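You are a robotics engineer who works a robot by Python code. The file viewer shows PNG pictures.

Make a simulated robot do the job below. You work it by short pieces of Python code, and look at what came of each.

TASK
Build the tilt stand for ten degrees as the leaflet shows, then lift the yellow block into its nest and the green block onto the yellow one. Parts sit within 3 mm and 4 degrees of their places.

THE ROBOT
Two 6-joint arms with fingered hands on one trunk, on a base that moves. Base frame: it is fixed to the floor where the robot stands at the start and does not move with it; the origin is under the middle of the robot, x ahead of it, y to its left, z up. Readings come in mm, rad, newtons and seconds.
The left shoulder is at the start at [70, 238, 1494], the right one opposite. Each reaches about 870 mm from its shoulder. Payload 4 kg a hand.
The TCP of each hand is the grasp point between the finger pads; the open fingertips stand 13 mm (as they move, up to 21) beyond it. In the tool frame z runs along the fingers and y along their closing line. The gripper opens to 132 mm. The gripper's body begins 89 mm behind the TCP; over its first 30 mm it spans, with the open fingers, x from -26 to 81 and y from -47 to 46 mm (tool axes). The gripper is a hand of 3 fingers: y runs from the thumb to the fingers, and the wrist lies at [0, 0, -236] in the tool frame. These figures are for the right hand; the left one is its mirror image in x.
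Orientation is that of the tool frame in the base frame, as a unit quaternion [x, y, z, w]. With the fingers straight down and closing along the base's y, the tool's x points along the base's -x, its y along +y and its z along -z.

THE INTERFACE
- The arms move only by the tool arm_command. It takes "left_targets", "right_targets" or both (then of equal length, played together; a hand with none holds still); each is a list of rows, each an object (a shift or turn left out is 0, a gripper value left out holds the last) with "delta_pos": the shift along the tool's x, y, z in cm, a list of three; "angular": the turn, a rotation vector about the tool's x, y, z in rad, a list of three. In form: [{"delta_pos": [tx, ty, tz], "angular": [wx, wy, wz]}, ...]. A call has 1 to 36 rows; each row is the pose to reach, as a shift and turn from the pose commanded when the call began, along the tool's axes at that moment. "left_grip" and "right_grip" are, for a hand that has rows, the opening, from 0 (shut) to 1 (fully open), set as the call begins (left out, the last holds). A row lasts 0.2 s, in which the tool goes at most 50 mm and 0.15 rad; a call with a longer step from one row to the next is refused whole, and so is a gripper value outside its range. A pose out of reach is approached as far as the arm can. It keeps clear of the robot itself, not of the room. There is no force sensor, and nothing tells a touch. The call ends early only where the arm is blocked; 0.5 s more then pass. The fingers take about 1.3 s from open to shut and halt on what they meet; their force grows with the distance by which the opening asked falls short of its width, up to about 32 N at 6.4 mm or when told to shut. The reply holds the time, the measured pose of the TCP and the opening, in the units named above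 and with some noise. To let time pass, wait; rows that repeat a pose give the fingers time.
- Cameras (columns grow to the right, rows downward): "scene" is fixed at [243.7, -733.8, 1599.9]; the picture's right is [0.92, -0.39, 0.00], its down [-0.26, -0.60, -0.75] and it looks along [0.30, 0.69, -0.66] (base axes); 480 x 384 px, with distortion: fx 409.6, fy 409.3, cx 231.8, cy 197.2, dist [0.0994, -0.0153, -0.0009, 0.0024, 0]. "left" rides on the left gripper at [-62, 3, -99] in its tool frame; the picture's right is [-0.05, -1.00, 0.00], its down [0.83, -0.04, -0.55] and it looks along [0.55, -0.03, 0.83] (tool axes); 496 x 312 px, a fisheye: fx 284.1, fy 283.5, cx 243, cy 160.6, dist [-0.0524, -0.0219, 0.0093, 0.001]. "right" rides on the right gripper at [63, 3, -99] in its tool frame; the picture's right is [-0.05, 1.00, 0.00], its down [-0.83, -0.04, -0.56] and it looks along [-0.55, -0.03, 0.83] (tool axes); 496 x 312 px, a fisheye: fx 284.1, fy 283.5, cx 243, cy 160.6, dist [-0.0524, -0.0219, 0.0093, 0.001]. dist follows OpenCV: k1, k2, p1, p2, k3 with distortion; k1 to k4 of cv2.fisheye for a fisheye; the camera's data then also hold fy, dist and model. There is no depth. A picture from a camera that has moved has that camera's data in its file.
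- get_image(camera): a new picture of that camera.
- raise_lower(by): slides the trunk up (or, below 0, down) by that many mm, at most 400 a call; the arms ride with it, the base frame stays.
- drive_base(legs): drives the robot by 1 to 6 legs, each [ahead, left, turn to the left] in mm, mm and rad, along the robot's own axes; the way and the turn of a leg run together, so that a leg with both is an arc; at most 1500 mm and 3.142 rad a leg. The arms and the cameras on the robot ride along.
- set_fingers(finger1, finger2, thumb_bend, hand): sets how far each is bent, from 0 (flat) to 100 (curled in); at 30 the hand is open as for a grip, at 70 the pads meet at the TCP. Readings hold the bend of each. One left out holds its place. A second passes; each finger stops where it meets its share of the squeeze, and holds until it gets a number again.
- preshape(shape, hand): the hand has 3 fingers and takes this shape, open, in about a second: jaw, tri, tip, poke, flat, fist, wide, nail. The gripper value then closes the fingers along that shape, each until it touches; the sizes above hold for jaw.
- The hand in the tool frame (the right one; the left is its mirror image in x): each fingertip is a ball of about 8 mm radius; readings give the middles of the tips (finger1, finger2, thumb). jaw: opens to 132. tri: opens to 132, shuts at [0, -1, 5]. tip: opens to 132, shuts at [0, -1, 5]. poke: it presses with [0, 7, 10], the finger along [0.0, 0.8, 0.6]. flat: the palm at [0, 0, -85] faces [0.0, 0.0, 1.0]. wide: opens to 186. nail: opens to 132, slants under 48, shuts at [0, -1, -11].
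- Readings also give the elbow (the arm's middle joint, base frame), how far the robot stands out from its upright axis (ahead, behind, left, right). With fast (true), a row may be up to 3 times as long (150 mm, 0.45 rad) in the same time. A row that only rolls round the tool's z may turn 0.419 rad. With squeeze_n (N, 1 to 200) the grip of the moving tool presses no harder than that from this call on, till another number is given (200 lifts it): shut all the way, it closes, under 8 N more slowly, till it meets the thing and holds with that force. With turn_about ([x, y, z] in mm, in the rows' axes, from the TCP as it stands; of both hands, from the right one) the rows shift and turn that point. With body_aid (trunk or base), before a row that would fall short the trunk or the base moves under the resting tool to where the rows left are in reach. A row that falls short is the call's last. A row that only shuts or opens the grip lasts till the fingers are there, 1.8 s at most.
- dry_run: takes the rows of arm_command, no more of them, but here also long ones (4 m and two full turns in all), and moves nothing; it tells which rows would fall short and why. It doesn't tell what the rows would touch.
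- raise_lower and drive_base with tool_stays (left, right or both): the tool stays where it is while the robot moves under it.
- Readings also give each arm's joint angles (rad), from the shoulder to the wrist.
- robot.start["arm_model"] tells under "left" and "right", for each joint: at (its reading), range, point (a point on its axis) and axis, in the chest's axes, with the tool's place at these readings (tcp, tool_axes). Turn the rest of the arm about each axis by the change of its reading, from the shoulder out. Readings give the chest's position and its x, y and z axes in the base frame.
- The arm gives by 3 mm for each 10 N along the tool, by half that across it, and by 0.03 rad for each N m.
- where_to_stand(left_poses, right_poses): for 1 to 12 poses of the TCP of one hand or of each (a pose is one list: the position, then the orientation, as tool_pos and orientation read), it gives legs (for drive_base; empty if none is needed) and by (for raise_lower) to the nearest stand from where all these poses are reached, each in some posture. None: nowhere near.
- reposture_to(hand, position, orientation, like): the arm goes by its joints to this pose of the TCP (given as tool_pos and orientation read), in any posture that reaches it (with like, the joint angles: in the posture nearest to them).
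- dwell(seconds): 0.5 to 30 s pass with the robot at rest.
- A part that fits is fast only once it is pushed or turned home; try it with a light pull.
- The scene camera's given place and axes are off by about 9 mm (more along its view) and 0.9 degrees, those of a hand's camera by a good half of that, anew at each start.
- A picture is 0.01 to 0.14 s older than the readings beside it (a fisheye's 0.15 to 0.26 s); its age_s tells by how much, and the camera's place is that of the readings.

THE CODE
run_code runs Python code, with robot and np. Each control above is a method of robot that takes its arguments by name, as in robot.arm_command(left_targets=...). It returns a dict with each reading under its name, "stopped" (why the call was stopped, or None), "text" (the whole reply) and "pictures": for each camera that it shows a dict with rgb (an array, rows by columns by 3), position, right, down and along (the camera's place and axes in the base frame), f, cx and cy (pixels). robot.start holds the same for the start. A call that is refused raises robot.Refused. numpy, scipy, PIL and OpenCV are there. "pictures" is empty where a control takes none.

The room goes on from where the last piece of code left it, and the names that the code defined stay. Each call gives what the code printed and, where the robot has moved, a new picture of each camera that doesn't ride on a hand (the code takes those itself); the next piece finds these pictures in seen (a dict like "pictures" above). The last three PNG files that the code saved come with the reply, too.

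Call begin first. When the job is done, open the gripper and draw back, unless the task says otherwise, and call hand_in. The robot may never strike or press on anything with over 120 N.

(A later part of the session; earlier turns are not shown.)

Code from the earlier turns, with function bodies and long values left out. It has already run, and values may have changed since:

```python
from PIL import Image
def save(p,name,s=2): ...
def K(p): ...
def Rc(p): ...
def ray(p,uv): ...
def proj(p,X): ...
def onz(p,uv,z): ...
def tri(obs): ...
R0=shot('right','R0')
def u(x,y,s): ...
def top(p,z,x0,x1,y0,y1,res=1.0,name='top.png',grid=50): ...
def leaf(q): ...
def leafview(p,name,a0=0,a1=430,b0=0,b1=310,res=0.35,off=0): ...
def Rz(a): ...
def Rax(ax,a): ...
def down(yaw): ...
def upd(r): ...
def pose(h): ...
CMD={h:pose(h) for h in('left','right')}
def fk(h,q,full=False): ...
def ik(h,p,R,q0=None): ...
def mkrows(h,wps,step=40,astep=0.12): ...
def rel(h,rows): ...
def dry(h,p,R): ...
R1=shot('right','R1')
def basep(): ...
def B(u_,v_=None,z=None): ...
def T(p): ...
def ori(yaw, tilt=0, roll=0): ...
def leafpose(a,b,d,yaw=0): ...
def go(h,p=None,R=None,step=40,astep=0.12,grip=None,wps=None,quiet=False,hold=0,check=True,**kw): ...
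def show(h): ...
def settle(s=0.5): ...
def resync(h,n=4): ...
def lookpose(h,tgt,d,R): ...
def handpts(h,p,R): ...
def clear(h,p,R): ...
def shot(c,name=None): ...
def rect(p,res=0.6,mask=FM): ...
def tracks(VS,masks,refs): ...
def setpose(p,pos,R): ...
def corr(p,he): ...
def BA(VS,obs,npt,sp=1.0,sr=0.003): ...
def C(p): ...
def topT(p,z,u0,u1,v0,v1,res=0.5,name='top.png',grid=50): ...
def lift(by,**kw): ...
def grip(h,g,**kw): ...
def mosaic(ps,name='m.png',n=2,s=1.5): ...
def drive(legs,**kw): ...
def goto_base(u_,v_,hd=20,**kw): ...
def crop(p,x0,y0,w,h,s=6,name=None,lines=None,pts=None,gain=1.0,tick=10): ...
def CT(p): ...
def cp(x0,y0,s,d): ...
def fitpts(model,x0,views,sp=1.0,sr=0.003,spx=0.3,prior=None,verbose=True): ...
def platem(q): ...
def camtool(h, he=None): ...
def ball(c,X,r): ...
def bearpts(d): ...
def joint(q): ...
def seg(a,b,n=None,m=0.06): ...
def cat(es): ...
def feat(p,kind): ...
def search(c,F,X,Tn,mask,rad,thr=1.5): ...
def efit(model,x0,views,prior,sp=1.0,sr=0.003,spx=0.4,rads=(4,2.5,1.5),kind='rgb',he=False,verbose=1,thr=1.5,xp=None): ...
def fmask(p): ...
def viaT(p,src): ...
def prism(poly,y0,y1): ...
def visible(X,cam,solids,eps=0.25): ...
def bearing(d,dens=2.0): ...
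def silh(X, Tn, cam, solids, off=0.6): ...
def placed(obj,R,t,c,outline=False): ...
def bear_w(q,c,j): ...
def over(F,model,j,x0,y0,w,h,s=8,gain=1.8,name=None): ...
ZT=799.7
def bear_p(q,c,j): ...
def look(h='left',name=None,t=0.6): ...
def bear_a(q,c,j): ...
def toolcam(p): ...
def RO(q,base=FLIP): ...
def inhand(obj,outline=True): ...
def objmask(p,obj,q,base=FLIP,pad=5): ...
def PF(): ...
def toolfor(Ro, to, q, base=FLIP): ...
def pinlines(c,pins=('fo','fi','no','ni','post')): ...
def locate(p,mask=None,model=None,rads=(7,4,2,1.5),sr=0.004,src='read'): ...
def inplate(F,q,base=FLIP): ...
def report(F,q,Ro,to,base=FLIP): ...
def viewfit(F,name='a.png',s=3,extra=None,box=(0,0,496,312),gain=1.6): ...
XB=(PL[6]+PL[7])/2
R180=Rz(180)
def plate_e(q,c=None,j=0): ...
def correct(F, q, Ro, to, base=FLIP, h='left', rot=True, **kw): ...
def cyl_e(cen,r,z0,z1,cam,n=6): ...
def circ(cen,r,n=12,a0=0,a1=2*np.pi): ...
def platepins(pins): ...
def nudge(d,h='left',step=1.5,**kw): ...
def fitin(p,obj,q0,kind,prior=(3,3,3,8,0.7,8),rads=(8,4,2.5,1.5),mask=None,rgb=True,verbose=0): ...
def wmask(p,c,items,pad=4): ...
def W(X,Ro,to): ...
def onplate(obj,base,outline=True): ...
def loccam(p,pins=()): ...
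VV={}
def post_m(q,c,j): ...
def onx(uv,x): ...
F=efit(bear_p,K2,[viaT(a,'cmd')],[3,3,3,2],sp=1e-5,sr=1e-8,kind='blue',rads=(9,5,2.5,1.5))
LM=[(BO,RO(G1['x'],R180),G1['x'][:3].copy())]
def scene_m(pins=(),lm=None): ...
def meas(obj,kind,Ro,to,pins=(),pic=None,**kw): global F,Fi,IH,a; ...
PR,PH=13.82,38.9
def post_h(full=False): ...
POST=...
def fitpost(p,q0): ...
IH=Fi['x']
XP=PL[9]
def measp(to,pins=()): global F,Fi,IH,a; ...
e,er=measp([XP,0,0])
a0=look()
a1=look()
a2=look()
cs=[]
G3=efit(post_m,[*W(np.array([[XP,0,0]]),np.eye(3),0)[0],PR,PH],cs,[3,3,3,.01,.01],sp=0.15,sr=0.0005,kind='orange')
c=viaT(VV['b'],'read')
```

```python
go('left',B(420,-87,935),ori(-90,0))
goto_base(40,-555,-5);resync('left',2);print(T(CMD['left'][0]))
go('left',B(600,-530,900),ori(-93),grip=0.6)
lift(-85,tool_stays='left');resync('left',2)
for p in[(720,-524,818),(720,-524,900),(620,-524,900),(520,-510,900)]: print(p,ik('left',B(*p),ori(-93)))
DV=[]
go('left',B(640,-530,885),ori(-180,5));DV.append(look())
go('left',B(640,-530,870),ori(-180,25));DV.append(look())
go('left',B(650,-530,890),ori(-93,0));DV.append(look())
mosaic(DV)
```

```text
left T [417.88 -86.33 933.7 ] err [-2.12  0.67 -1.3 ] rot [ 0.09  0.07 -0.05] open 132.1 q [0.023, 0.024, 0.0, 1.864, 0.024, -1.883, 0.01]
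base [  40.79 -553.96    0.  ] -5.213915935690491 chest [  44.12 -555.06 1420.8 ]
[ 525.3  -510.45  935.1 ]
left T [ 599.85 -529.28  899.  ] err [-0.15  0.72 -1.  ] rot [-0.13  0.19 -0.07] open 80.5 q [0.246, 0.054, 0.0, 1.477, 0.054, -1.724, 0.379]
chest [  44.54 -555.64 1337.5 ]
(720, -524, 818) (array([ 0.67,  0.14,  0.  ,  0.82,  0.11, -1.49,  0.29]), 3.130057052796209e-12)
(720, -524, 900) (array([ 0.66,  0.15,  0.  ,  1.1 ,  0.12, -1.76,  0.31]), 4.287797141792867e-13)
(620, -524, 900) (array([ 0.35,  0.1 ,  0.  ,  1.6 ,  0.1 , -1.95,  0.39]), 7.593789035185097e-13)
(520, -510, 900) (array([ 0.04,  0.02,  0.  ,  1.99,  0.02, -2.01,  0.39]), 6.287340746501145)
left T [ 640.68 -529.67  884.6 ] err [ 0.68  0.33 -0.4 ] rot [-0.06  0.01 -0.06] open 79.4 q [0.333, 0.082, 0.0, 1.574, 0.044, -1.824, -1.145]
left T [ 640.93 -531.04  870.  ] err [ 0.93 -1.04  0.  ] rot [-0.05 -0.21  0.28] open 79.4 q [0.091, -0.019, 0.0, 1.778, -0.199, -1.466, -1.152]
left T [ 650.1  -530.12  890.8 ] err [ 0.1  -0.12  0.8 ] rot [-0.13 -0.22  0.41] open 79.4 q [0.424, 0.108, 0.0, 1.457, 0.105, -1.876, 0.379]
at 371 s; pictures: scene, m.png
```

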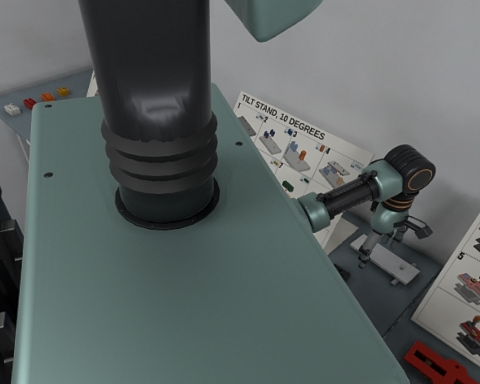

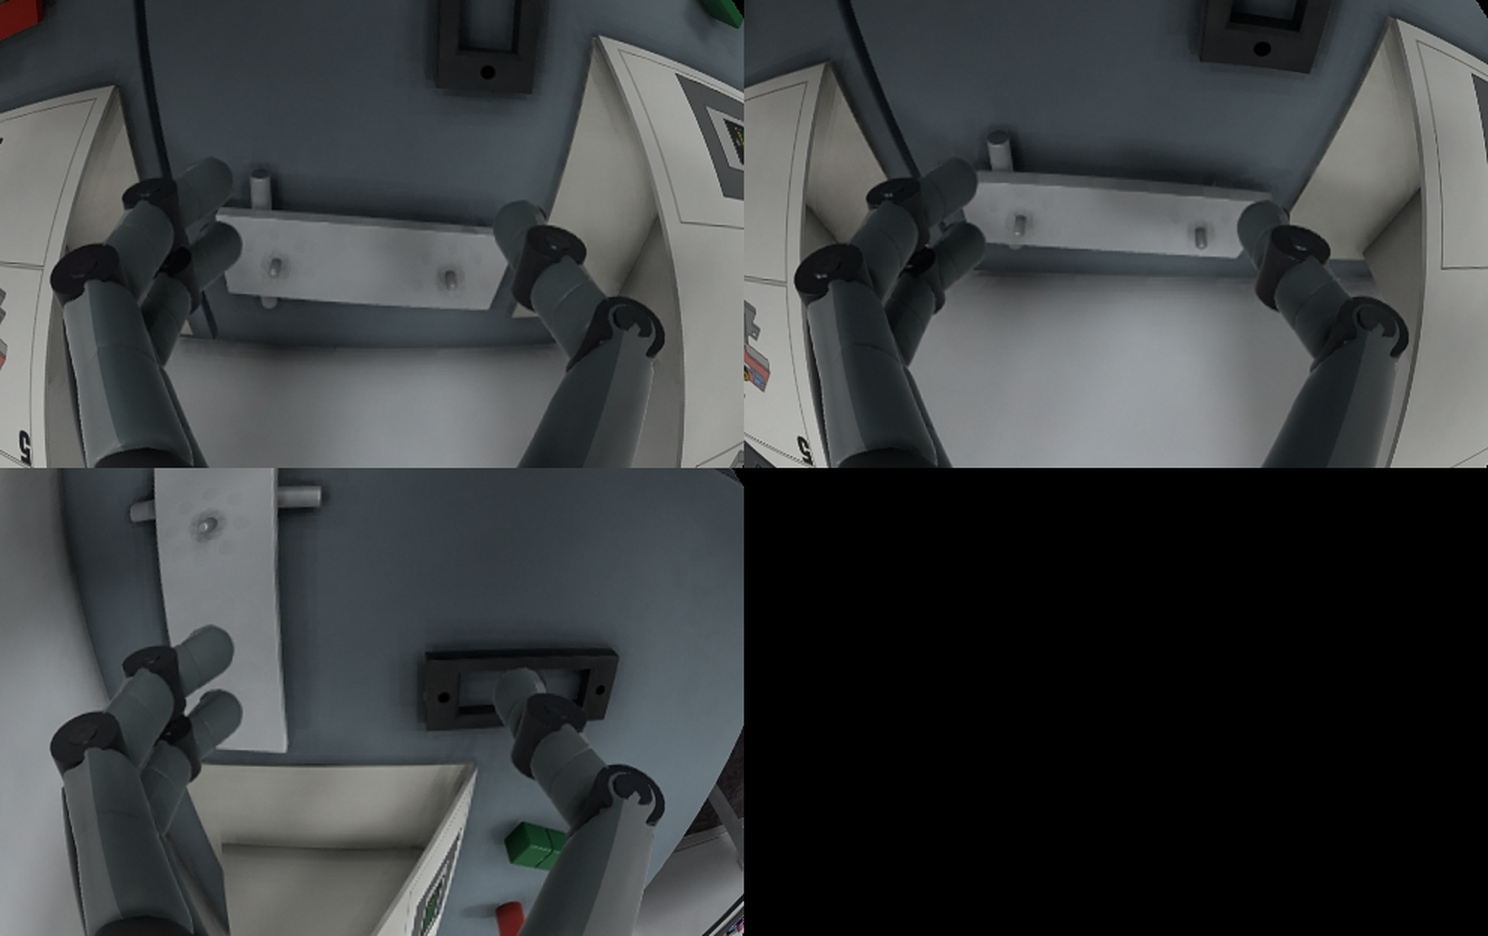

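```python
go('left',B(690,-528,885),ori(-180,0));DV.append(look())
go('left',B(640,-528,845),ori(-180,35));DV.append(look())
go('left',B(680,-528,885),ori(-130,0));
go('left',B(718,-535,880),ori(-93,0));DV.append(look())
crop(DV[3],110,50,290,150,5,'a.png',gain=1.5);crop(DV[4],110,90,290,110,5,'b.png',gain=1.5);crop(DV[5],140,0,220,230,5,'c.png',gain=1.4);
```

```text
left T [ 689.97 -528.45  884.8 ] err [-0.03 -0.45 -0.2 ] rot [-0.38 -0.17 -0.08] open 79.4 q [0.539, 0.136, 0.0, 1.255, 0.124, -1.791, -1.176]
left T [ 639.89 -528.63  846.8 ] err [-0.11 -0.63  1.8 ] rot [-0.18 -0.18 -0.01] open 79.4 q [-0.033, -0.061, 0.0, 1.77, -0.321, -1.175, -1.114]
left T [ 679.78 -529.53  885.8 ] err [-0.22 -1.53  0.8 ] rot [ 0.03 -0.11  0.05] open 79.4 q [0.511, 0.126, 0.0, 1.304, 0.11, -1.812, -0.293]
left T [ 719.38 -535.65  880.9 ] err [ 1.38 -0.65  0.9 ] rot [0.  0.  0.5] open 79.4 q [0.653, 0.133, 0.0, 1.056, 0.106, -1.709, 0.326]
at 382 s; pictures: scene, a.png, b.png, c.png
```

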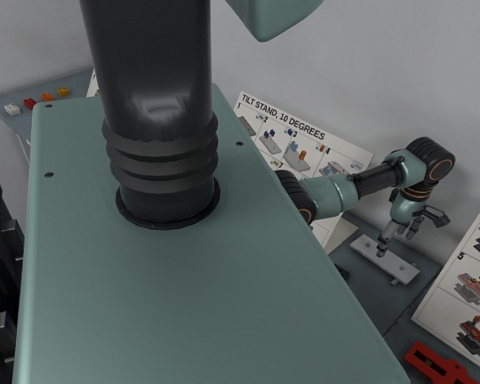

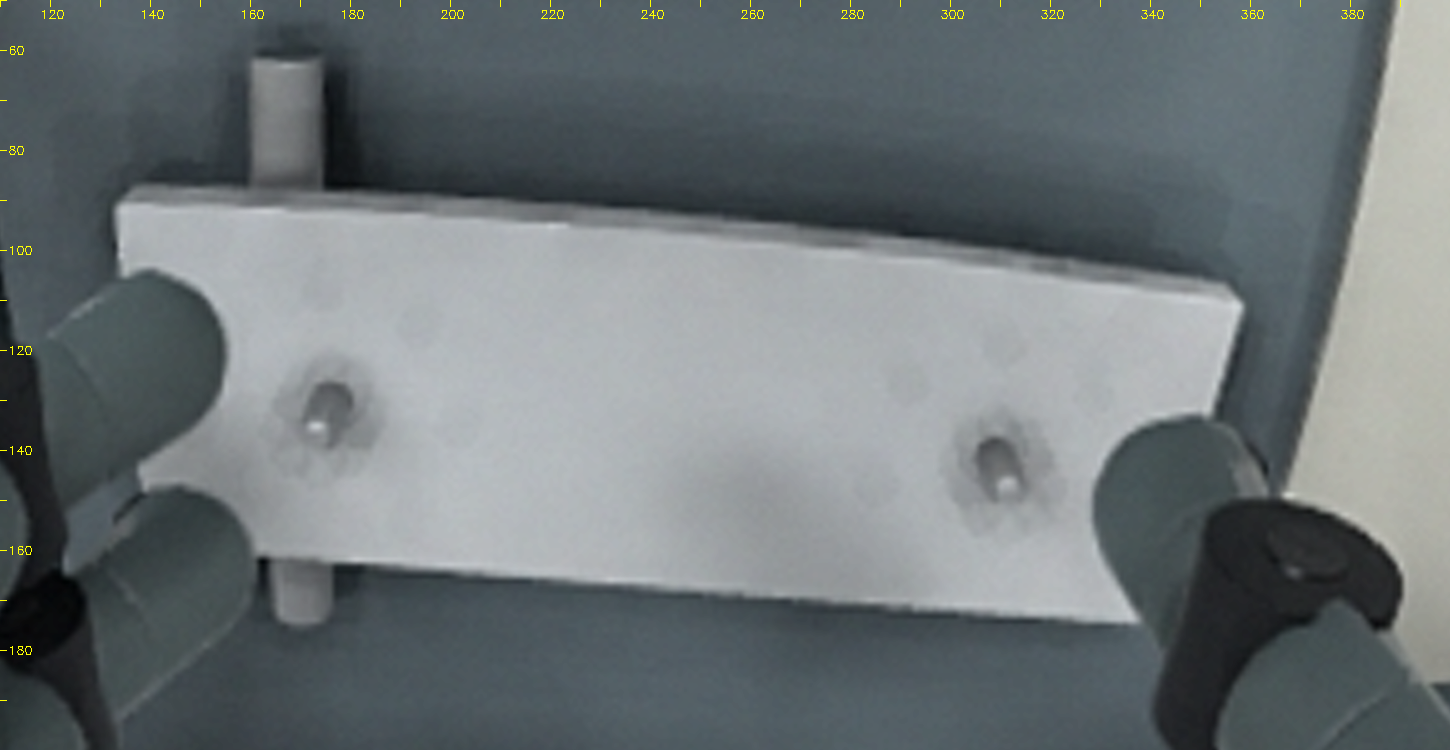

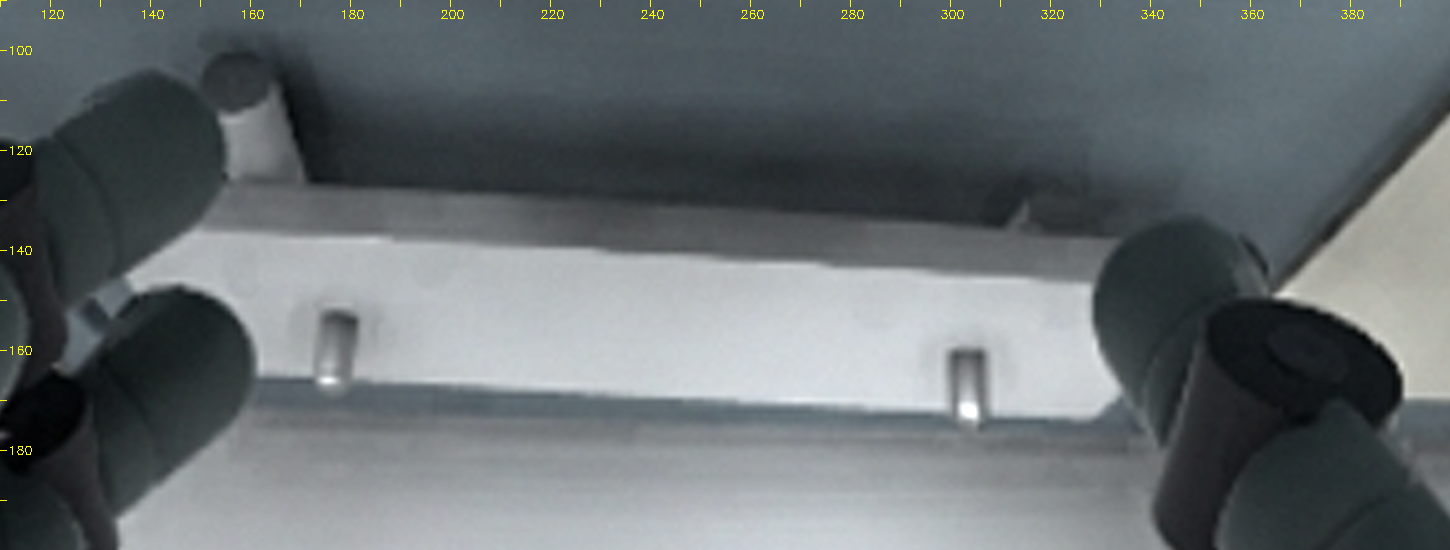

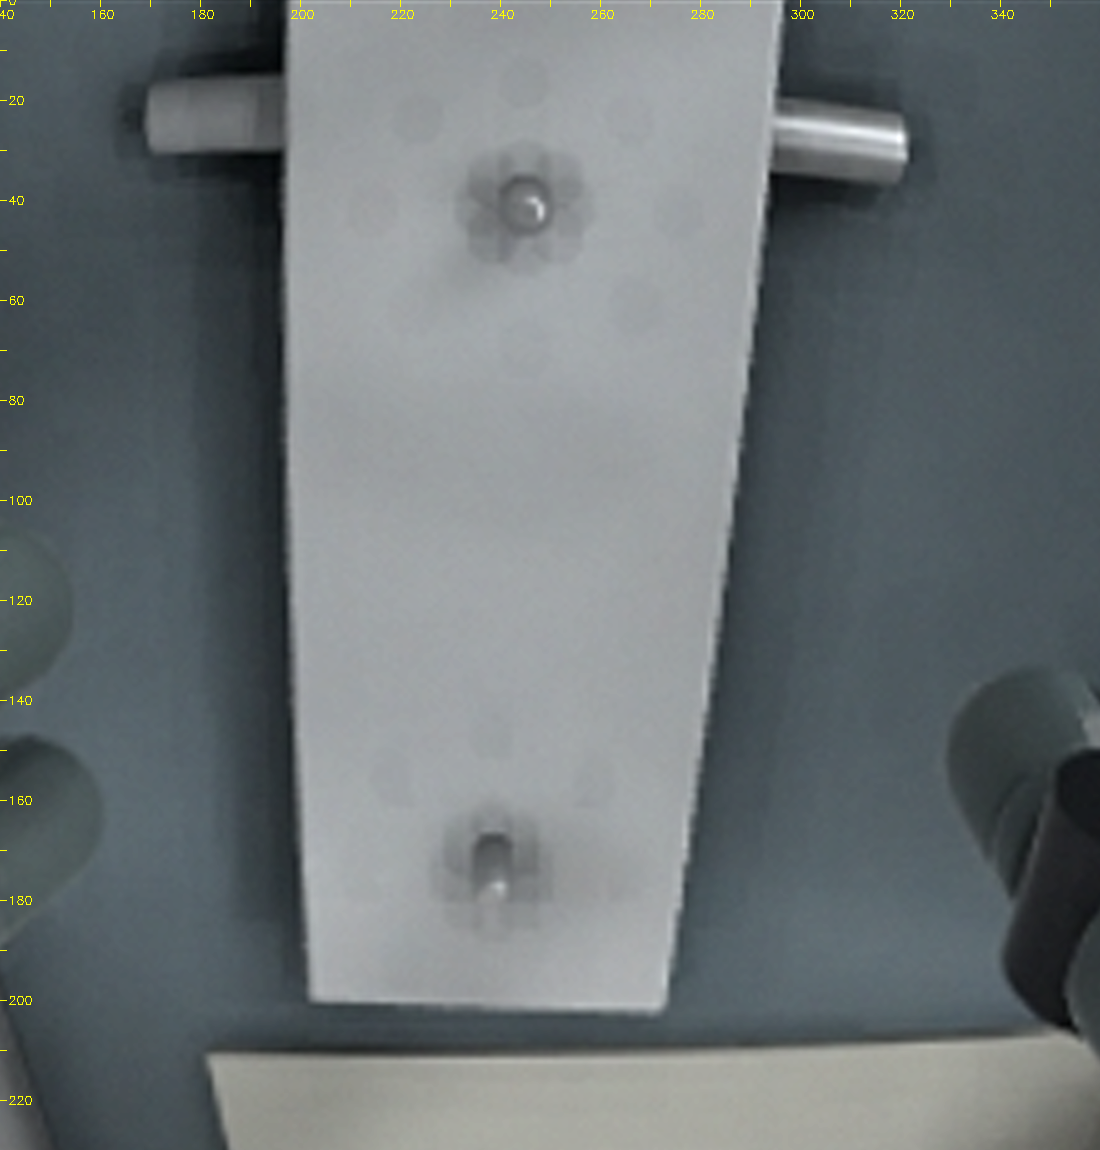

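```python
def deckpts(q):
    a,b,Wd,zb,zt,la,p1,p2,hp=q[4:13];R=Rz(q[3])
    d=dict(nh=(-a,Wd/2,zt),nf=(b,Wd/2,zt),fh=(-a,-Wd/2,zt),ff=(b,-Wd/2,zt),nhb=(-a,Wd/2,zb),nfb=(b,Wd/2,zb),p1=(p1,0,zt+hp),p2=(p2,0,zt+hp),ax=(0,la,0))
    return {k:R@np.array(v)+q[:3] for k,v in d.items()}
vw=[(viaT(DV[3],'read'),cp(110,50,5,dict(nh=(116,206),nf=(1243,303),nhb=(136,186),nfb=(1225,285),p1=(319,430),p2=(1007,485)))),
(viaT(DV[4],'read'),cp(110,90,5,dict(ax=(240,81),p1=(333,384),p2=(968,414),ff=(1097,418)))),
(viaT(DV[5],'read'),cp(140,0,5,dict(ff=(310,1000),nf=(666,1010),p1=(528,208),p2=(493,892)))),
(viaT(VV['b'],'read'),cp(100,130,6,dict(nh=(193,512),nf=(1063,580),fh=(246,686),ff=(1011,753),ax=(306,411),nhb=(203,486),nfb=(1061,555))))]
D0,cc=fitpts(deckpts,np.array([720,-578,804.7,87,22,132,56,4,12,46,8,100,12]),vw,prior=[20,20,1,10,20,20,20,10,10,10,20,20,10],spx=0.4)
def box(x0,x1,y0,y1,z0,z1,dens=3.):
    es=[];lo=np.array([x0,y0,z0]);hi=np.array([x1,y1,z1])
    for ax in range(3):
        o=[i for i in range(3) if i!=ax]
        for s in(0,1):
            for t in(0,1):
                a=lo.copy();a[o[0]]=(lo,hi)[s][o[0]];a[o[1]]=(lo,hi)[t][o[1]];b=a.copy();b[ax]=hi[ax];es.append(seg(a,b,dens[ax],0.04 if dens[ax]>8 else 0.2))
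    E=np.array([[-1,0,0,x0],[1,0,0,-x1],[0,-1,0,y0],[0,1,0,-y1],[0,0,-1,z0],[0,0,1,-z1]],float)
    return (*cat(es),[E])
def deck(d,cam,pins=True):
    a,b,Wd,zb,zt,la,p1,p2,hp,r=d;X,Tn,sol=box(-a,b,-Wd/2,Wd/2,zb,zt,(50,20,2));es=[(X,Tn)]
    D=np.hypot(cam[0],cam[2]);al=np.arctan2(cam[2],cam[0]);be=np.arccos(r/D)
    for s in(1,-1):
        x,z=r*np.cos(al+s*be),r*np.sin(al+s*be)
        for sy in(1,-1): es.append(seg((x,sy*(Wd/2+1),z),(x,sy*la,z),10,0.1))
    t=al+np.linspace(-1,1,6)*0.9
    for sy in(1,-1): es.append((np.c_[r*np.cos(t),np.full(6,sy*la),r*np.sin(t)],np.c_[-np.sin(t),0*t,np.cos(t)]))
    if pins:
        for p in(p1,p2):
            es.append(cyl_e(np.array([p,0,0.]),2.95,zt+1,zt+hp-3,cam,5));an=np.arctan2(cam[1],cam[0]-p);es.append(circ([p,0,zt],2.95,6,an-1.3,an+1.3))
    return (*cat(es),sol)
def deck_at(R,t,d,c,pins=True): return placed(deck(d,R.T@(c['position']-t),pins),R,t,c)
def deck_w(q,c,j): return deck_at(Rz(q[3]),q[:3],q[4:14],c)
FD=efit(deck_w,np.r_[D0,5],cc+[viaT(DV[i],'read') for i in(0,1,2)],[2,2,.3,2,2,2,2,2,2,2,2,2,.5,1],sp=0.7,sr=0.003,rads=(4,2,1.3),verbose=2,xp=np.r_[D0[:2],ZT+4.95,D0[3:],5])
Image.fromarray(np.vstack([over(FD,deck_w,0,110,50,290,130,5,1.4),over(FD,deck_w,1,110,90,290,100,5,1.4)])).save('a.png');over(FD,deck_w,2,140,0,220,230,4,1.4,'b.png');
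```

```text
x [ 717.35 -582.22  804.51   87.59   22.47  134.11   56.61    4.5    11.46   47.05    8.26  102.22   10.16] 
sd [0.95 0.83 0.95 0.15 0.8  0.74 0.57 1.46 1.36 1.98 0.65 0.72 0.44] rms px 0.34005006546597416
[[-0.14  0.66 -1.24 -0.04 -0.   -0.01]
 [ 0.04 -0.74 -0.28  0.08 -0.01  0.09]
 [ 0.16 -0.14  0.66 -0.01  0.05 -0.01]
 [-0.09  0.76  0.21 -0.04  0.01  0.  ]]
x [ 716.97 -582.4   804.5    87.47   21.58  134.15   56.58    5.01   12.09   46.82    9.02  102.77   10.16    4.97] 
 sd [0.41 0.33 0.26 0.08 0.13 0.26 0.12 0.09 0.09 0.11 0.06 0.2  0.5  0.03] n 1473 med px 0.14
[[ 0.37 -0.42  0.67 -0.09  0.02  0.03]
 [ 0.38  0.35  0.05  0.01  0.09 -0.01]
 [ 0.39  0.04 -0.08 -0.07 -0.    0.14]
 [-0.08  0.73  0.53  0.02  0.07  0.06]
 [-0.12 -0.18 -0.75 -0.18  0.03 -0.07]
 [-0.09  0.15 -0.98 -0.12  0.01  0.13]
 [-0.74 -0.34 -0.27 -0.05  0.01 -0.09]]
at 382 s; pictures: a.png, b.png
```

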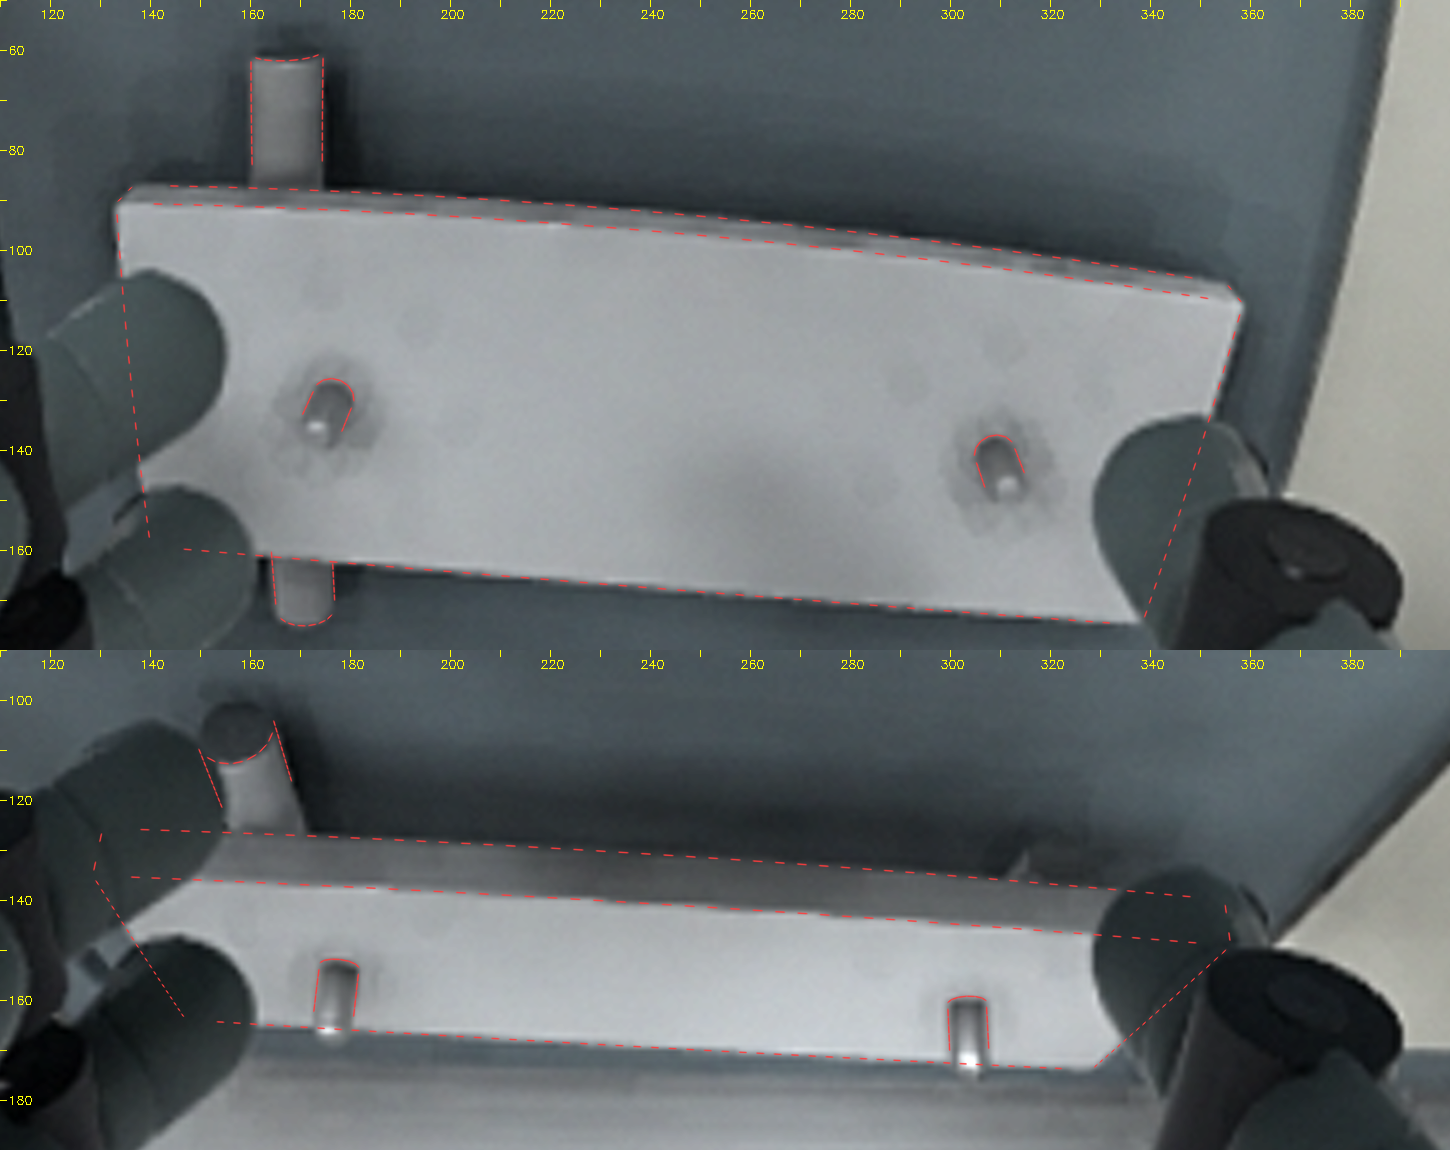

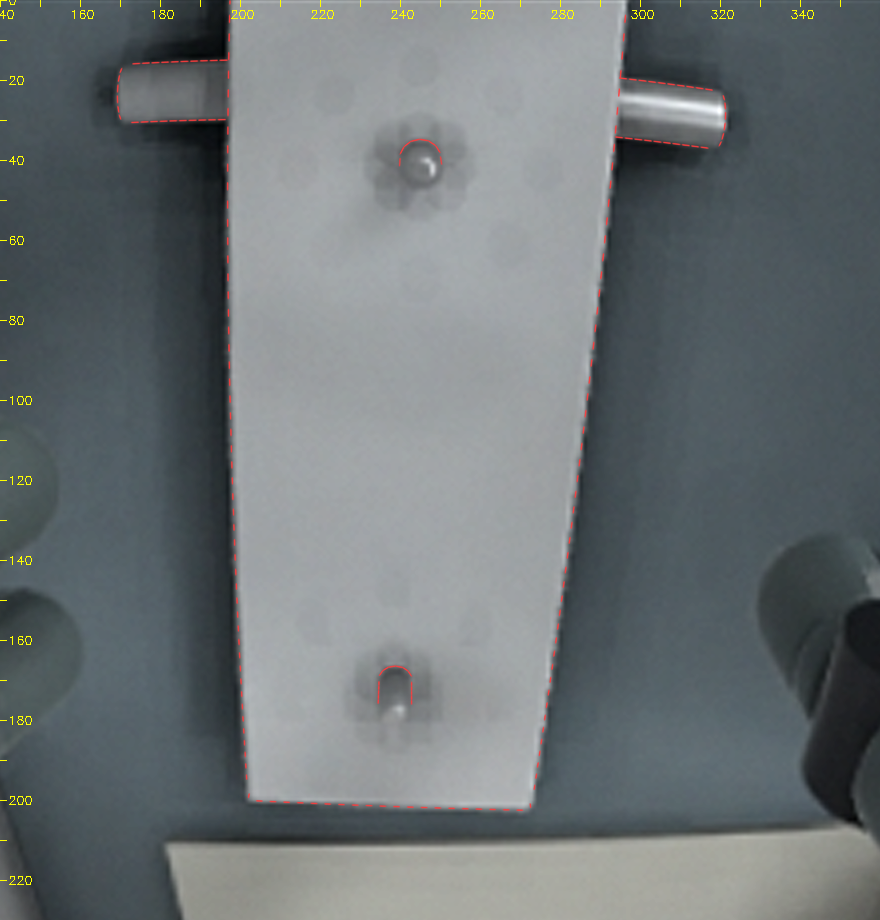

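```python
DD=FD['x'][4:].copy();DK=FD['x'][:4].copy()
def deck_p(q,c,j): return deck_at(Rz(q[3]),q[:3],DD,c)
def deckgrip(k,dz): 
    g=k[:3]+Rz(k[3])@[53,0,0];return B(g[0],g[1],k[2]+12.5+dz),ori(k[3]-180)
go('left',*deckgrip(DK,35),step=8,grip=0.56);a=look(t=1)
F=efit(deck_p,DK,[viaT(a,'cmd')],[3,3,3,2],sp=1e-5,sr=0.003,rads=(7,4,2,1.3),verbose=2);k=F['x']
go('left',*deckgrip(k,12),step=5);a=look()
F=efit(deck_p,k,[viaT(a,'cmd')],[3,3,3,2],sp=1e-5,sr=0.003,rads=(7,4,2,1.3),verbose=2);k=F['x']
go('left',*deckgrip(k,0),step=3);a=look()
def deck_h(q,c,j): return deck_at(RO(q),q[:3],DD,c)
def fitdeck(p,q0,rads=(7,4,2,1.3)):
    tc=toolcam(p);tc['mask']=fmask(p);F=efit(deck_h,q0,[tc],[3,3,3,4,4,4],sp=1e-5,sr=1e-8,rads=rads,verbose=0);print('in hand',F['x'],F['sd']);return F
Fi=fitdeck(a,[-53,0,12.5,0,0,0]);print(a['tips']);over(Fi,deck_h,0,80,0,330,260,4,1.3,'a.png');
```

```text
left T [ 720.06 -529.4   853.5 ] err [0.75 0.05 1.5 ] rot [ 0.    0.   -0.06] open 73.3 q [0.649, 0.136, 0.0, 0.972, 0.108, -1.625, 0.314]
x [ 716.19 -581.38  802.84   87.63] 
 sd [0.35 0.19 0.15 0.17] n 192 med px 0.12
[[ 0.    0.    0.   -0.06  0.05  0.04]]
left T [ 718.27 -527.9   828.7 ] err [-0.12  0.53  1.36] rot [0.1  0.06 0.19] open 73.3 q [0.651, 0.133, 0.0, 0.894, 0.106, -1.548, 0.316]
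x [ 715.99 -582.16  802.75   87.3 ] 
 sd [0.25 0.13 0.11 0.17] n 198 med px 0.11
[[ 0.    0.    0.   -0.    0.18  0.12]]
left T [ 719.32 -529.67  816.8 ] err [ 0.83 -0.45  1.55] rot [0.1  0.06 0.52] open 73.3 q [0.665, 0.127, 0.0, 0.834, 0.101, -1.501, 0.312]
in hand [-52.37  -0.19  13.09  -0.27  -0.02   0.35] [0.03 0.02 0.08 0.12 0.05 0.02]
[[-12.2  45.1   5.2]
 [ 11.8  44.8   4.9]
 [ -0.1 -46.3   4.2]]
at 389 s; pictures: scene, a.png
```

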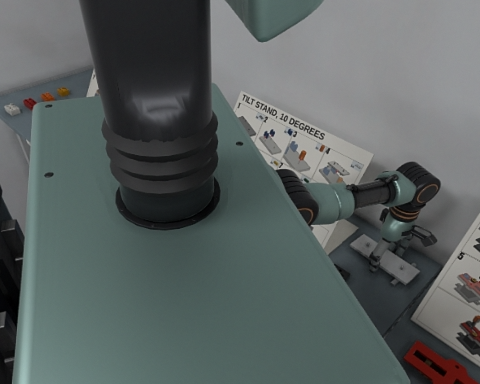

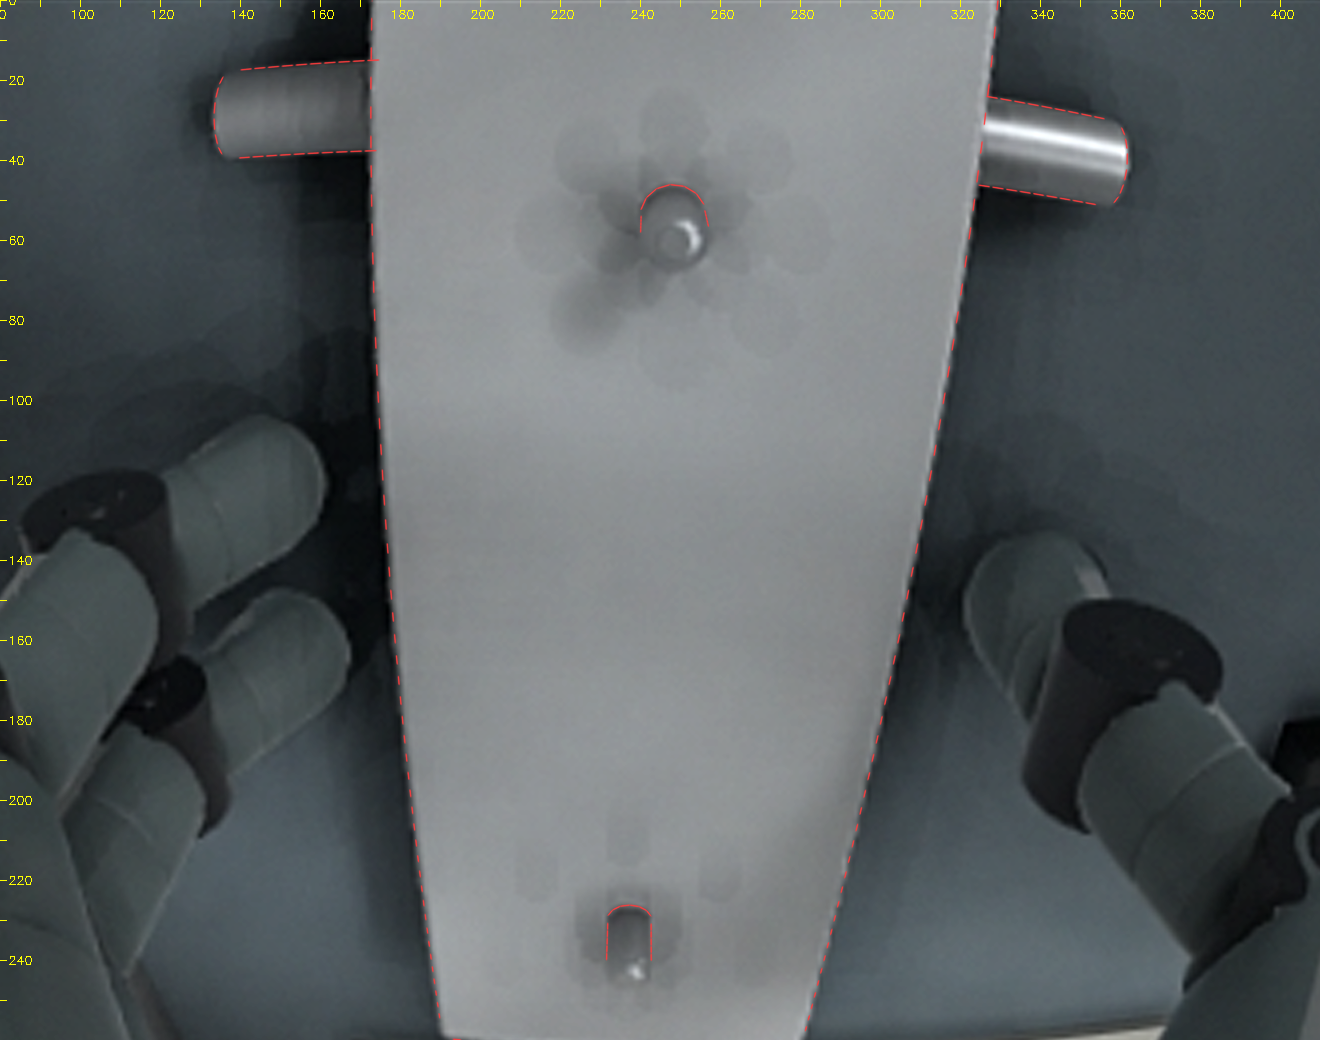

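```python
go('left',CMD['left'][0]+[0,0,-0.7],step=2)
grip('left',0,squeeze_n=5);settle(1.0);a=look();Fi=fitdeck(a,Fi['x'])
grip('left',0,squeeze_n=14);a=look(t=1);Fi=fitdeck(a,Fi['x'])
go('left',CMD['left'][0]+[0,0,10],step=2.5);a=look(t=1);Fi=fitdeck(a,Fi['x'])
a=look(t=1.5);Fi=fitdeck(a,Fi['x']);print(a['tips']);over(Fi,deck_h,0,80,0,330,260,4,1.3,'a.png');
```

```text
left T [ 719.49 -530.37  815.7 ] err [ 1.   -1.15  1.15] rot [0.1  0.06 0.52] open 73.3 q [0.667, 0.127, 0.0, 0.826, 0.101, -1.496, 0.312]
open 53.5 [54.0, 54.0, 54.0] [[-11.6, 35.7, 4.6], [10.6, 35.5, 4.8], [0.1, -34.4, 3.8]]
in hand [-52.51  -0.62  11.85  -0.26  -0.04   0.34] [0.03 0.03 0.09 0.12 0.05 0.02]
open 51.9 [54.0, 54.0, 54.0] [[-12.1, 33.5, 4.8], [12.0, 34.2, 5.1], [-0.5, -34.5, 4.1]]
in hand [-52.52  -0.6   11.49  -0.3   -0.07   0.33] [0.03 0.03 0.09 0.12 0.05 0.02]
left T [ 719.07 -528.62  824.6 ] err [0.58 0.6  0.05] rot [0.1  0.06 0.52] open 52.1 q [0.654, 0.131, 0.0, 0.876, 0.105, -1.534, 0.316]
in hand [-52.55  -0.59  11.38  -0.33  -0.27   0.3 ] [0.03 0.03 0.09 0.13 0.06 0.02]
in hand [-52.55  -0.59  11.38  -0.32  -0.29   0.3 ] [0.03 0.03 0.09 0.13 0.06 0.02]
[[-12.1  33.5   4.8]
 [ 12.   34.2   5.1]
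 [ -0.5 -34.5   4.1]]
at 398 s; pictures: scene, a.png
```

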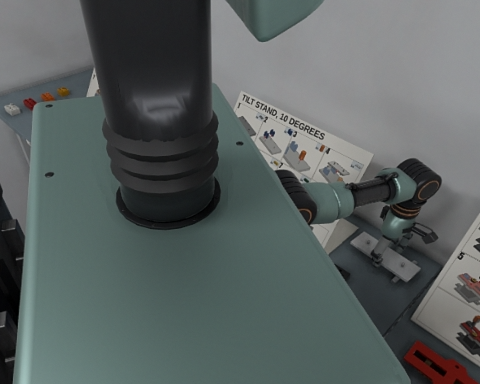

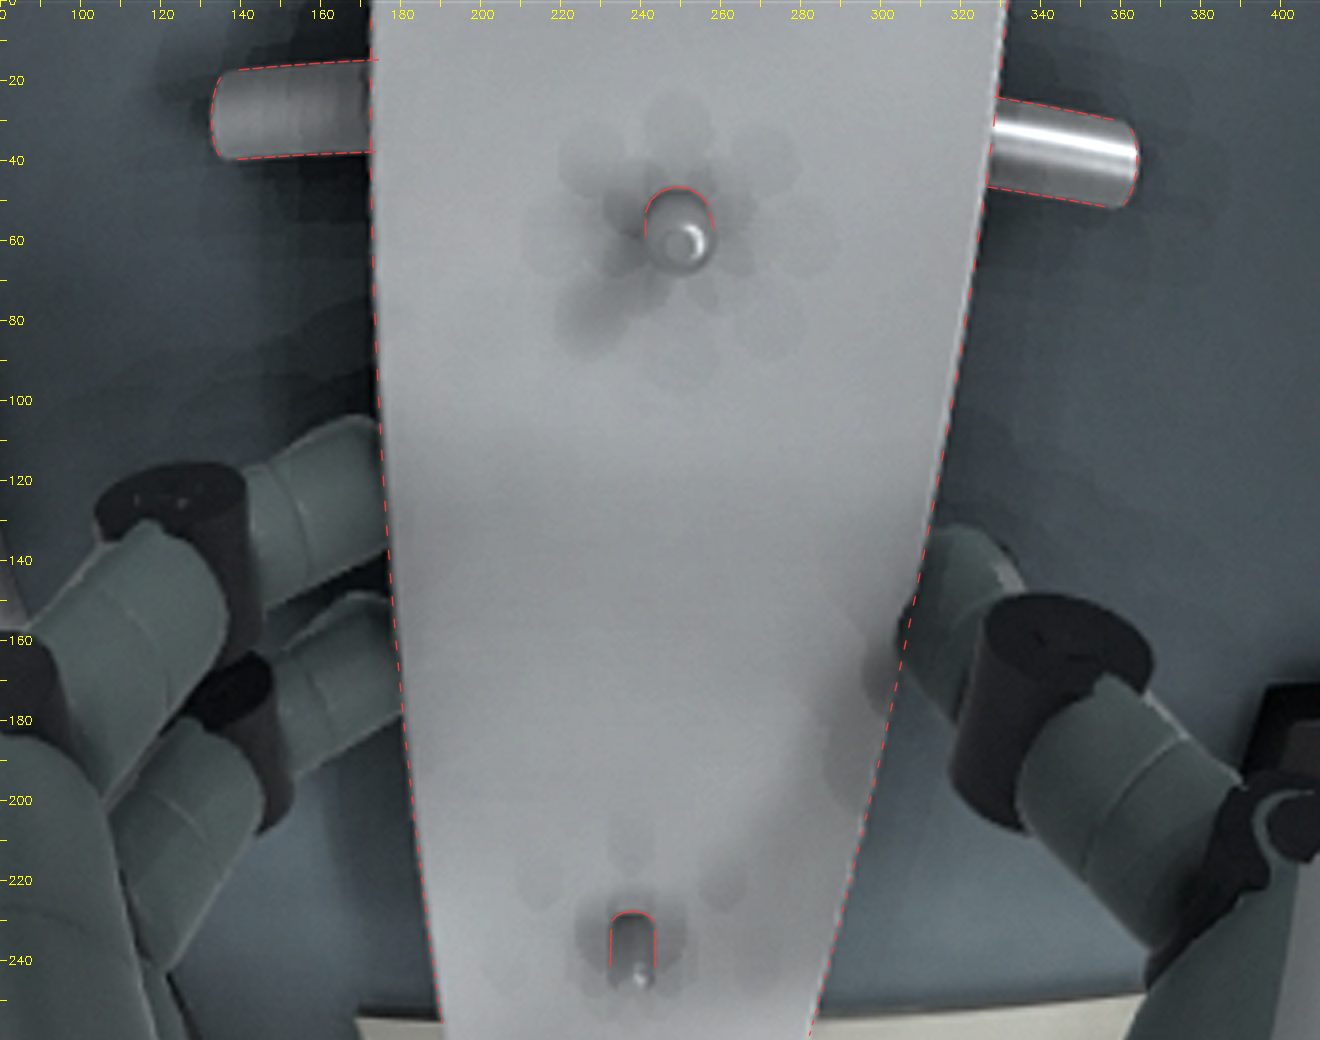

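```python
print('legs behind',T(onz(R1,[u(582,480,2),u(830,185,2),u(745,528,2)],0)))
IH=Fi['x']
go('left',wps=[(B(718,-533,860),CMD['left'][1]),(B(490,-515,860),CMD['left'][1])],step=10)
lift(85)
go('left',B(490,-505,915),step=10)
a=look();Fi=fitdeck(a,IH);IH=Fi['x']
go('left',wps=[(B(490,-505,915),ori(-180)),(B(490,-505,915),ori(-263.5))],astep=0.08)
a=look();Fi=fitdeck(a,IH);IH=Fi['x'];save(a,'a.png')
```

```text
legs behind [[ -748.86   363.8      0.  ]
 [ -685.55  -730.68     0.  ]
 [-1519.09   305.81     0.  ]]
left T [ 489.68 -515.04  859.6 ] err [-0.32 -0.04 -0.4 ] rot [ 0.03  0.16 -0.05] open 52.1 q [-0.056, -0.061, 0.0, 1.977, -0.065, -1.922, 0.365]
chest [  43.63 -556.7  1421.8 ]
left T [ 490.02 -507.08  915.6 ] err [ 0.02 -2.08  0.6 ] rot [-0.   -0.   -0.05] open 52.1 q [-0.087, -0.019, 0.0, 1.922, -0.021, -1.833, 0.384]
in hand [-52.6   -0.54  11.5   -0.26  -0.33   0.28] [0.04 0.03 0.09 0.12 0.05 0.03]
left T [ 490.51 -506.62  916.2 ] err [ 0.51 -1.62  1.2 ] rot [-0.16  0.02 -0.  ] open 52.1 q [-0.087, -0.021, 0.0, 1.922, -0.019, -1.834, -2.597]
in hand [-52.7   -0.53  11.48   0.16  -0.36   0.3 ] [0.03 0.03 0.09 0.13 0.05 0.02]
at 418 s; pictures: scene, a.png
```

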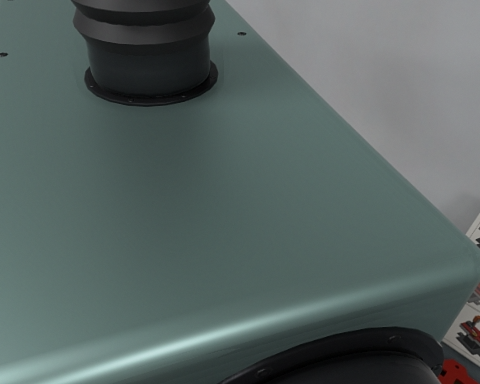

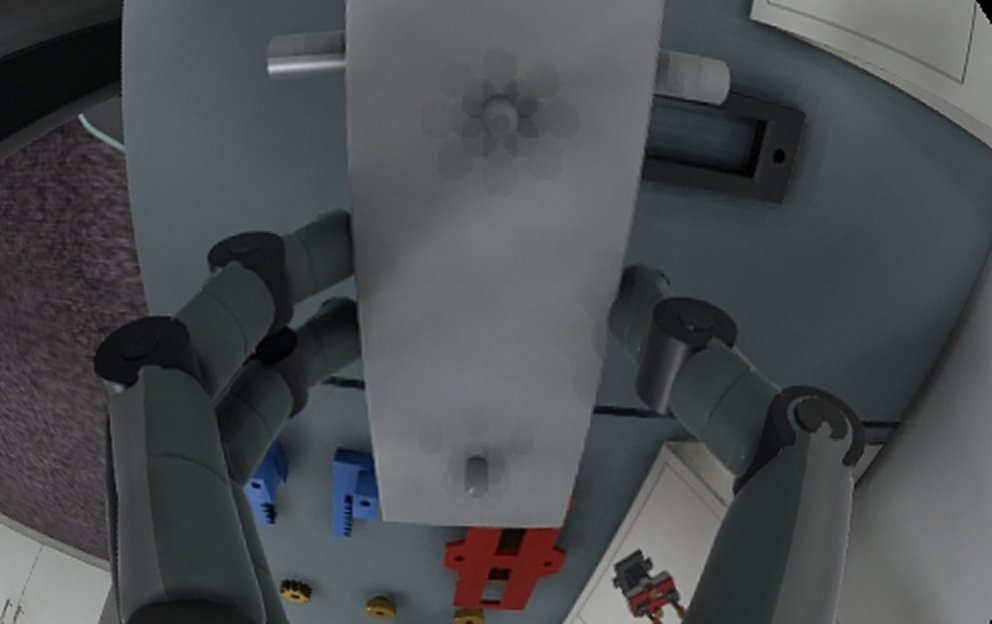

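```python
goto_base(-60,-105,-5);resync('left',2)
a=look();Fi=fitdeck(a,IH);IH=Fi['x']
R10=Rax([0,1,0],-10);ZA=20.3+5
LM.append((POST,np.eye(3),np.array([XP,0,0.6])))
DOBJ=(np.array([[x,y,z] for x in(-DD[0],DD[1]) for y in(-DD[2]/2,DD[2]/2) for z in(DD[3],DD[4])]),)
DAX=(np.array([[x,y,z] for x in(-5,5) for y in(-47,47) for z in(-5,5)]),)
def densehull(V,n=12):
    return (np.vstack([np.linspace(a,b,n) for i,a in enumerate(V) for b in V[i+1:]]),)
DOBJ=densehull(DOBJ[0]);DAX=densehull(DAX[0])
p,R=toolfor(R10,[XB,-0.2,ZA+32],IH);print(T(p),T(CMD['left'][0]))
go('left',wps=[(p+[0,0,25],R),(p,R)],step=8,astep=0.05)
def measd(to):
    global IH,Fi,F,a
    a=look();Fi=fitdeck(a,IH,rads=(4,2,1.3));IH=Fi['x']
    F=locate(a,objmask(a,DOBJ,IH,pad=3)&objmask(a,DAX,IH,pad=3),scene_m((),LM[:2]),rads=(7,3,1.5));return report(F,IH,R10,to)
measd([XB,-0.2,ZA+32]);viewfit(F);
```

```text
base [ -63.12 -113.77    0.  ] -5.500394833255903 chest [ -57.94 -116.51 1422.  ]
in hand [-52.69  -0.55  11.41   0.04  -0.37   0.3 ] [0.03 0.03 0.09 0.13 0.05 0.03]
[390.78 -47.77 892.95] [388.59 -71.62 915.9 ]
left T [392.  -46.9 892.3] err [ 1.22  0.87 -0.65] rot [-0.27  0.07 -0.01] open 52.1 q [-0.197, 0.23, 0.0, 1.922, 0.379, -1.606, -2.491]
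in hand [-52.71  -0.58  11.5    0.15  -0.36   0.28] [0.03 0.03 0.09 0.14 0.06 0.03]
object in plate frame [-56.92  -0.63  57.09] off [-2.1  -0.43 -0.21] rot off [ 0.21 -0.26  0.16] n 41 cam corr [-1.24 -0.12 -1.18] [-0.    0.24  0.06]
at 427 s; pictures: scene, a.png
```

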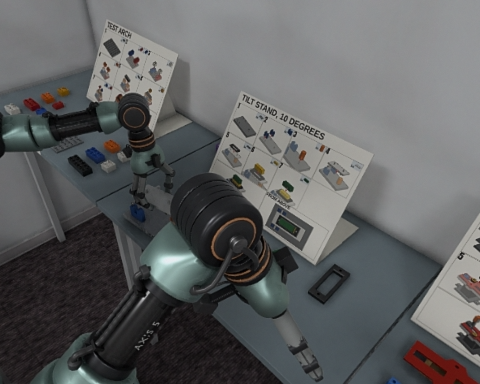

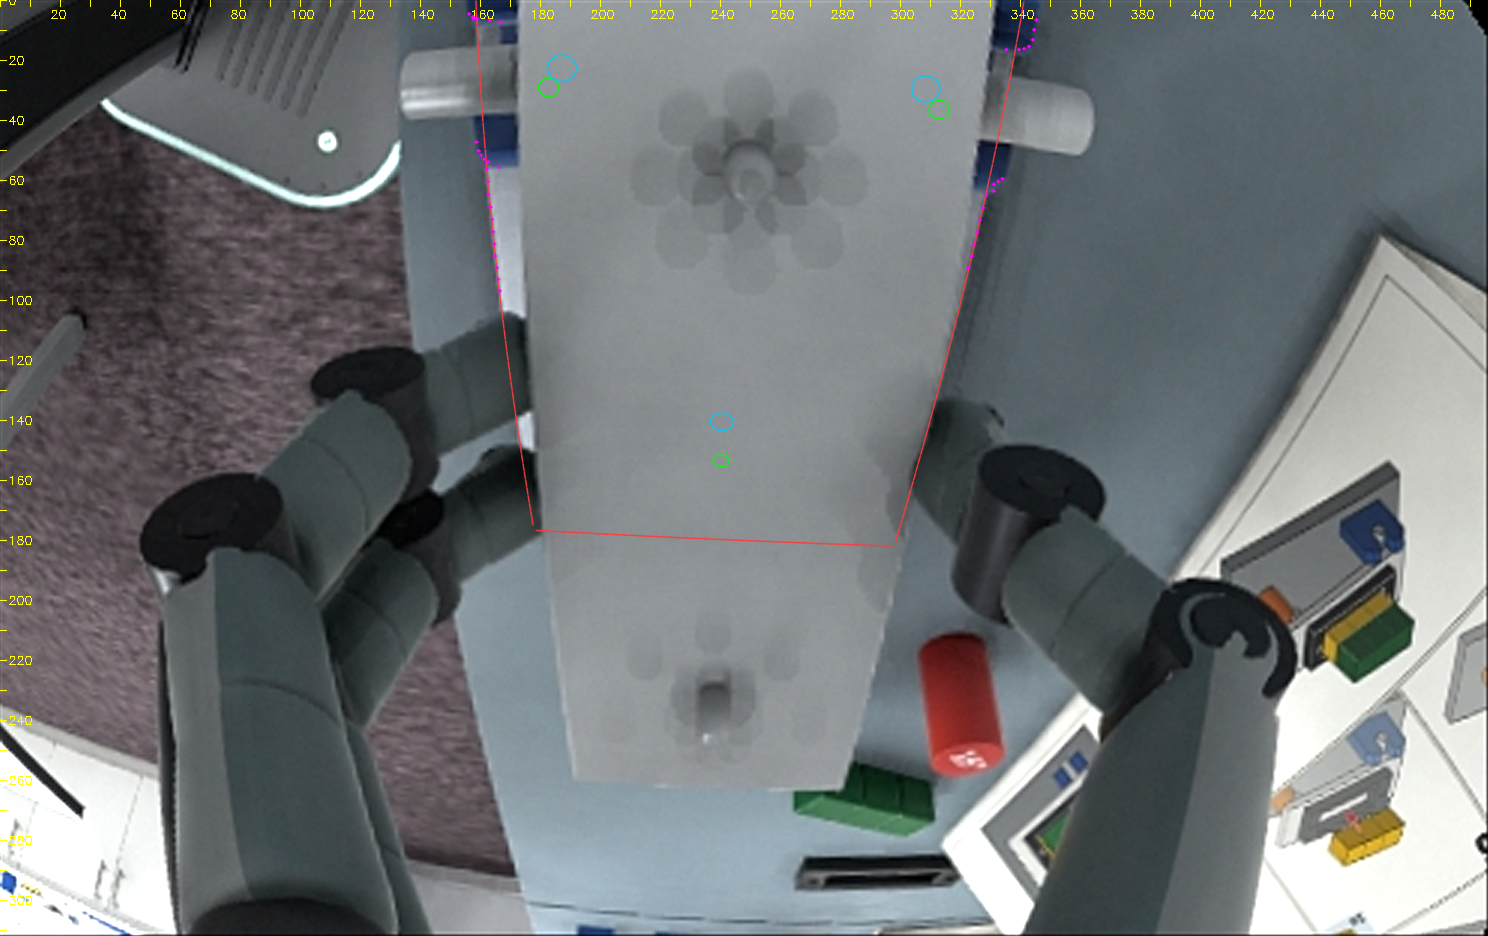

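```python
correct(F,IH,R10,[XB,-0.2,ZA+21],step=3);measd([XB,-0.2,ZA+21])
def lmlines(c,lm):
    Rp,tp=PF();Ls=[]
    for obj,Ro,to in lm:
        X,Tn,v=placed(obj,Rp@Ro,Rp@to+tp,c);v=v();Ls+=[(np.array([a,b]),(255,255,0)) for a,b in zip(proj(c,X[v]-.5*Tn[v]),proj(c,X[v]+.5*Tn[v]))]
    return Ls
c=F['cams'][0];crop(c,115,0,270,110,5.5,'a.png',lines=lmlines(c,LM[:2]),pts=F['O'][0][0],gain=1.3);
```

```text
left T [392.17 -48.77 881.8 ] err [ 0.77  1.13 -0.14] rot [-0.13  0.28  0.11] open 52.1 q [-0.187, 0.211, 0.0, 1.881, 0.36, -1.588, -2.506]
in hand [-52.71  -0.54  11.46   0.15  -0.34   0.28] [0.03 0.03 0.09 0.13 0.05 0.03]
object in plate frame [-54.86  -0.26  46.59] off [-0.03 -0.06  0.29] rot off [0.03 0.2  0.13] n 57 cam corr [-1.94 -0.57 -0.9 ] [0.05 0.4  0.2 ]
at 428 s; pictures: scene, a.png
```

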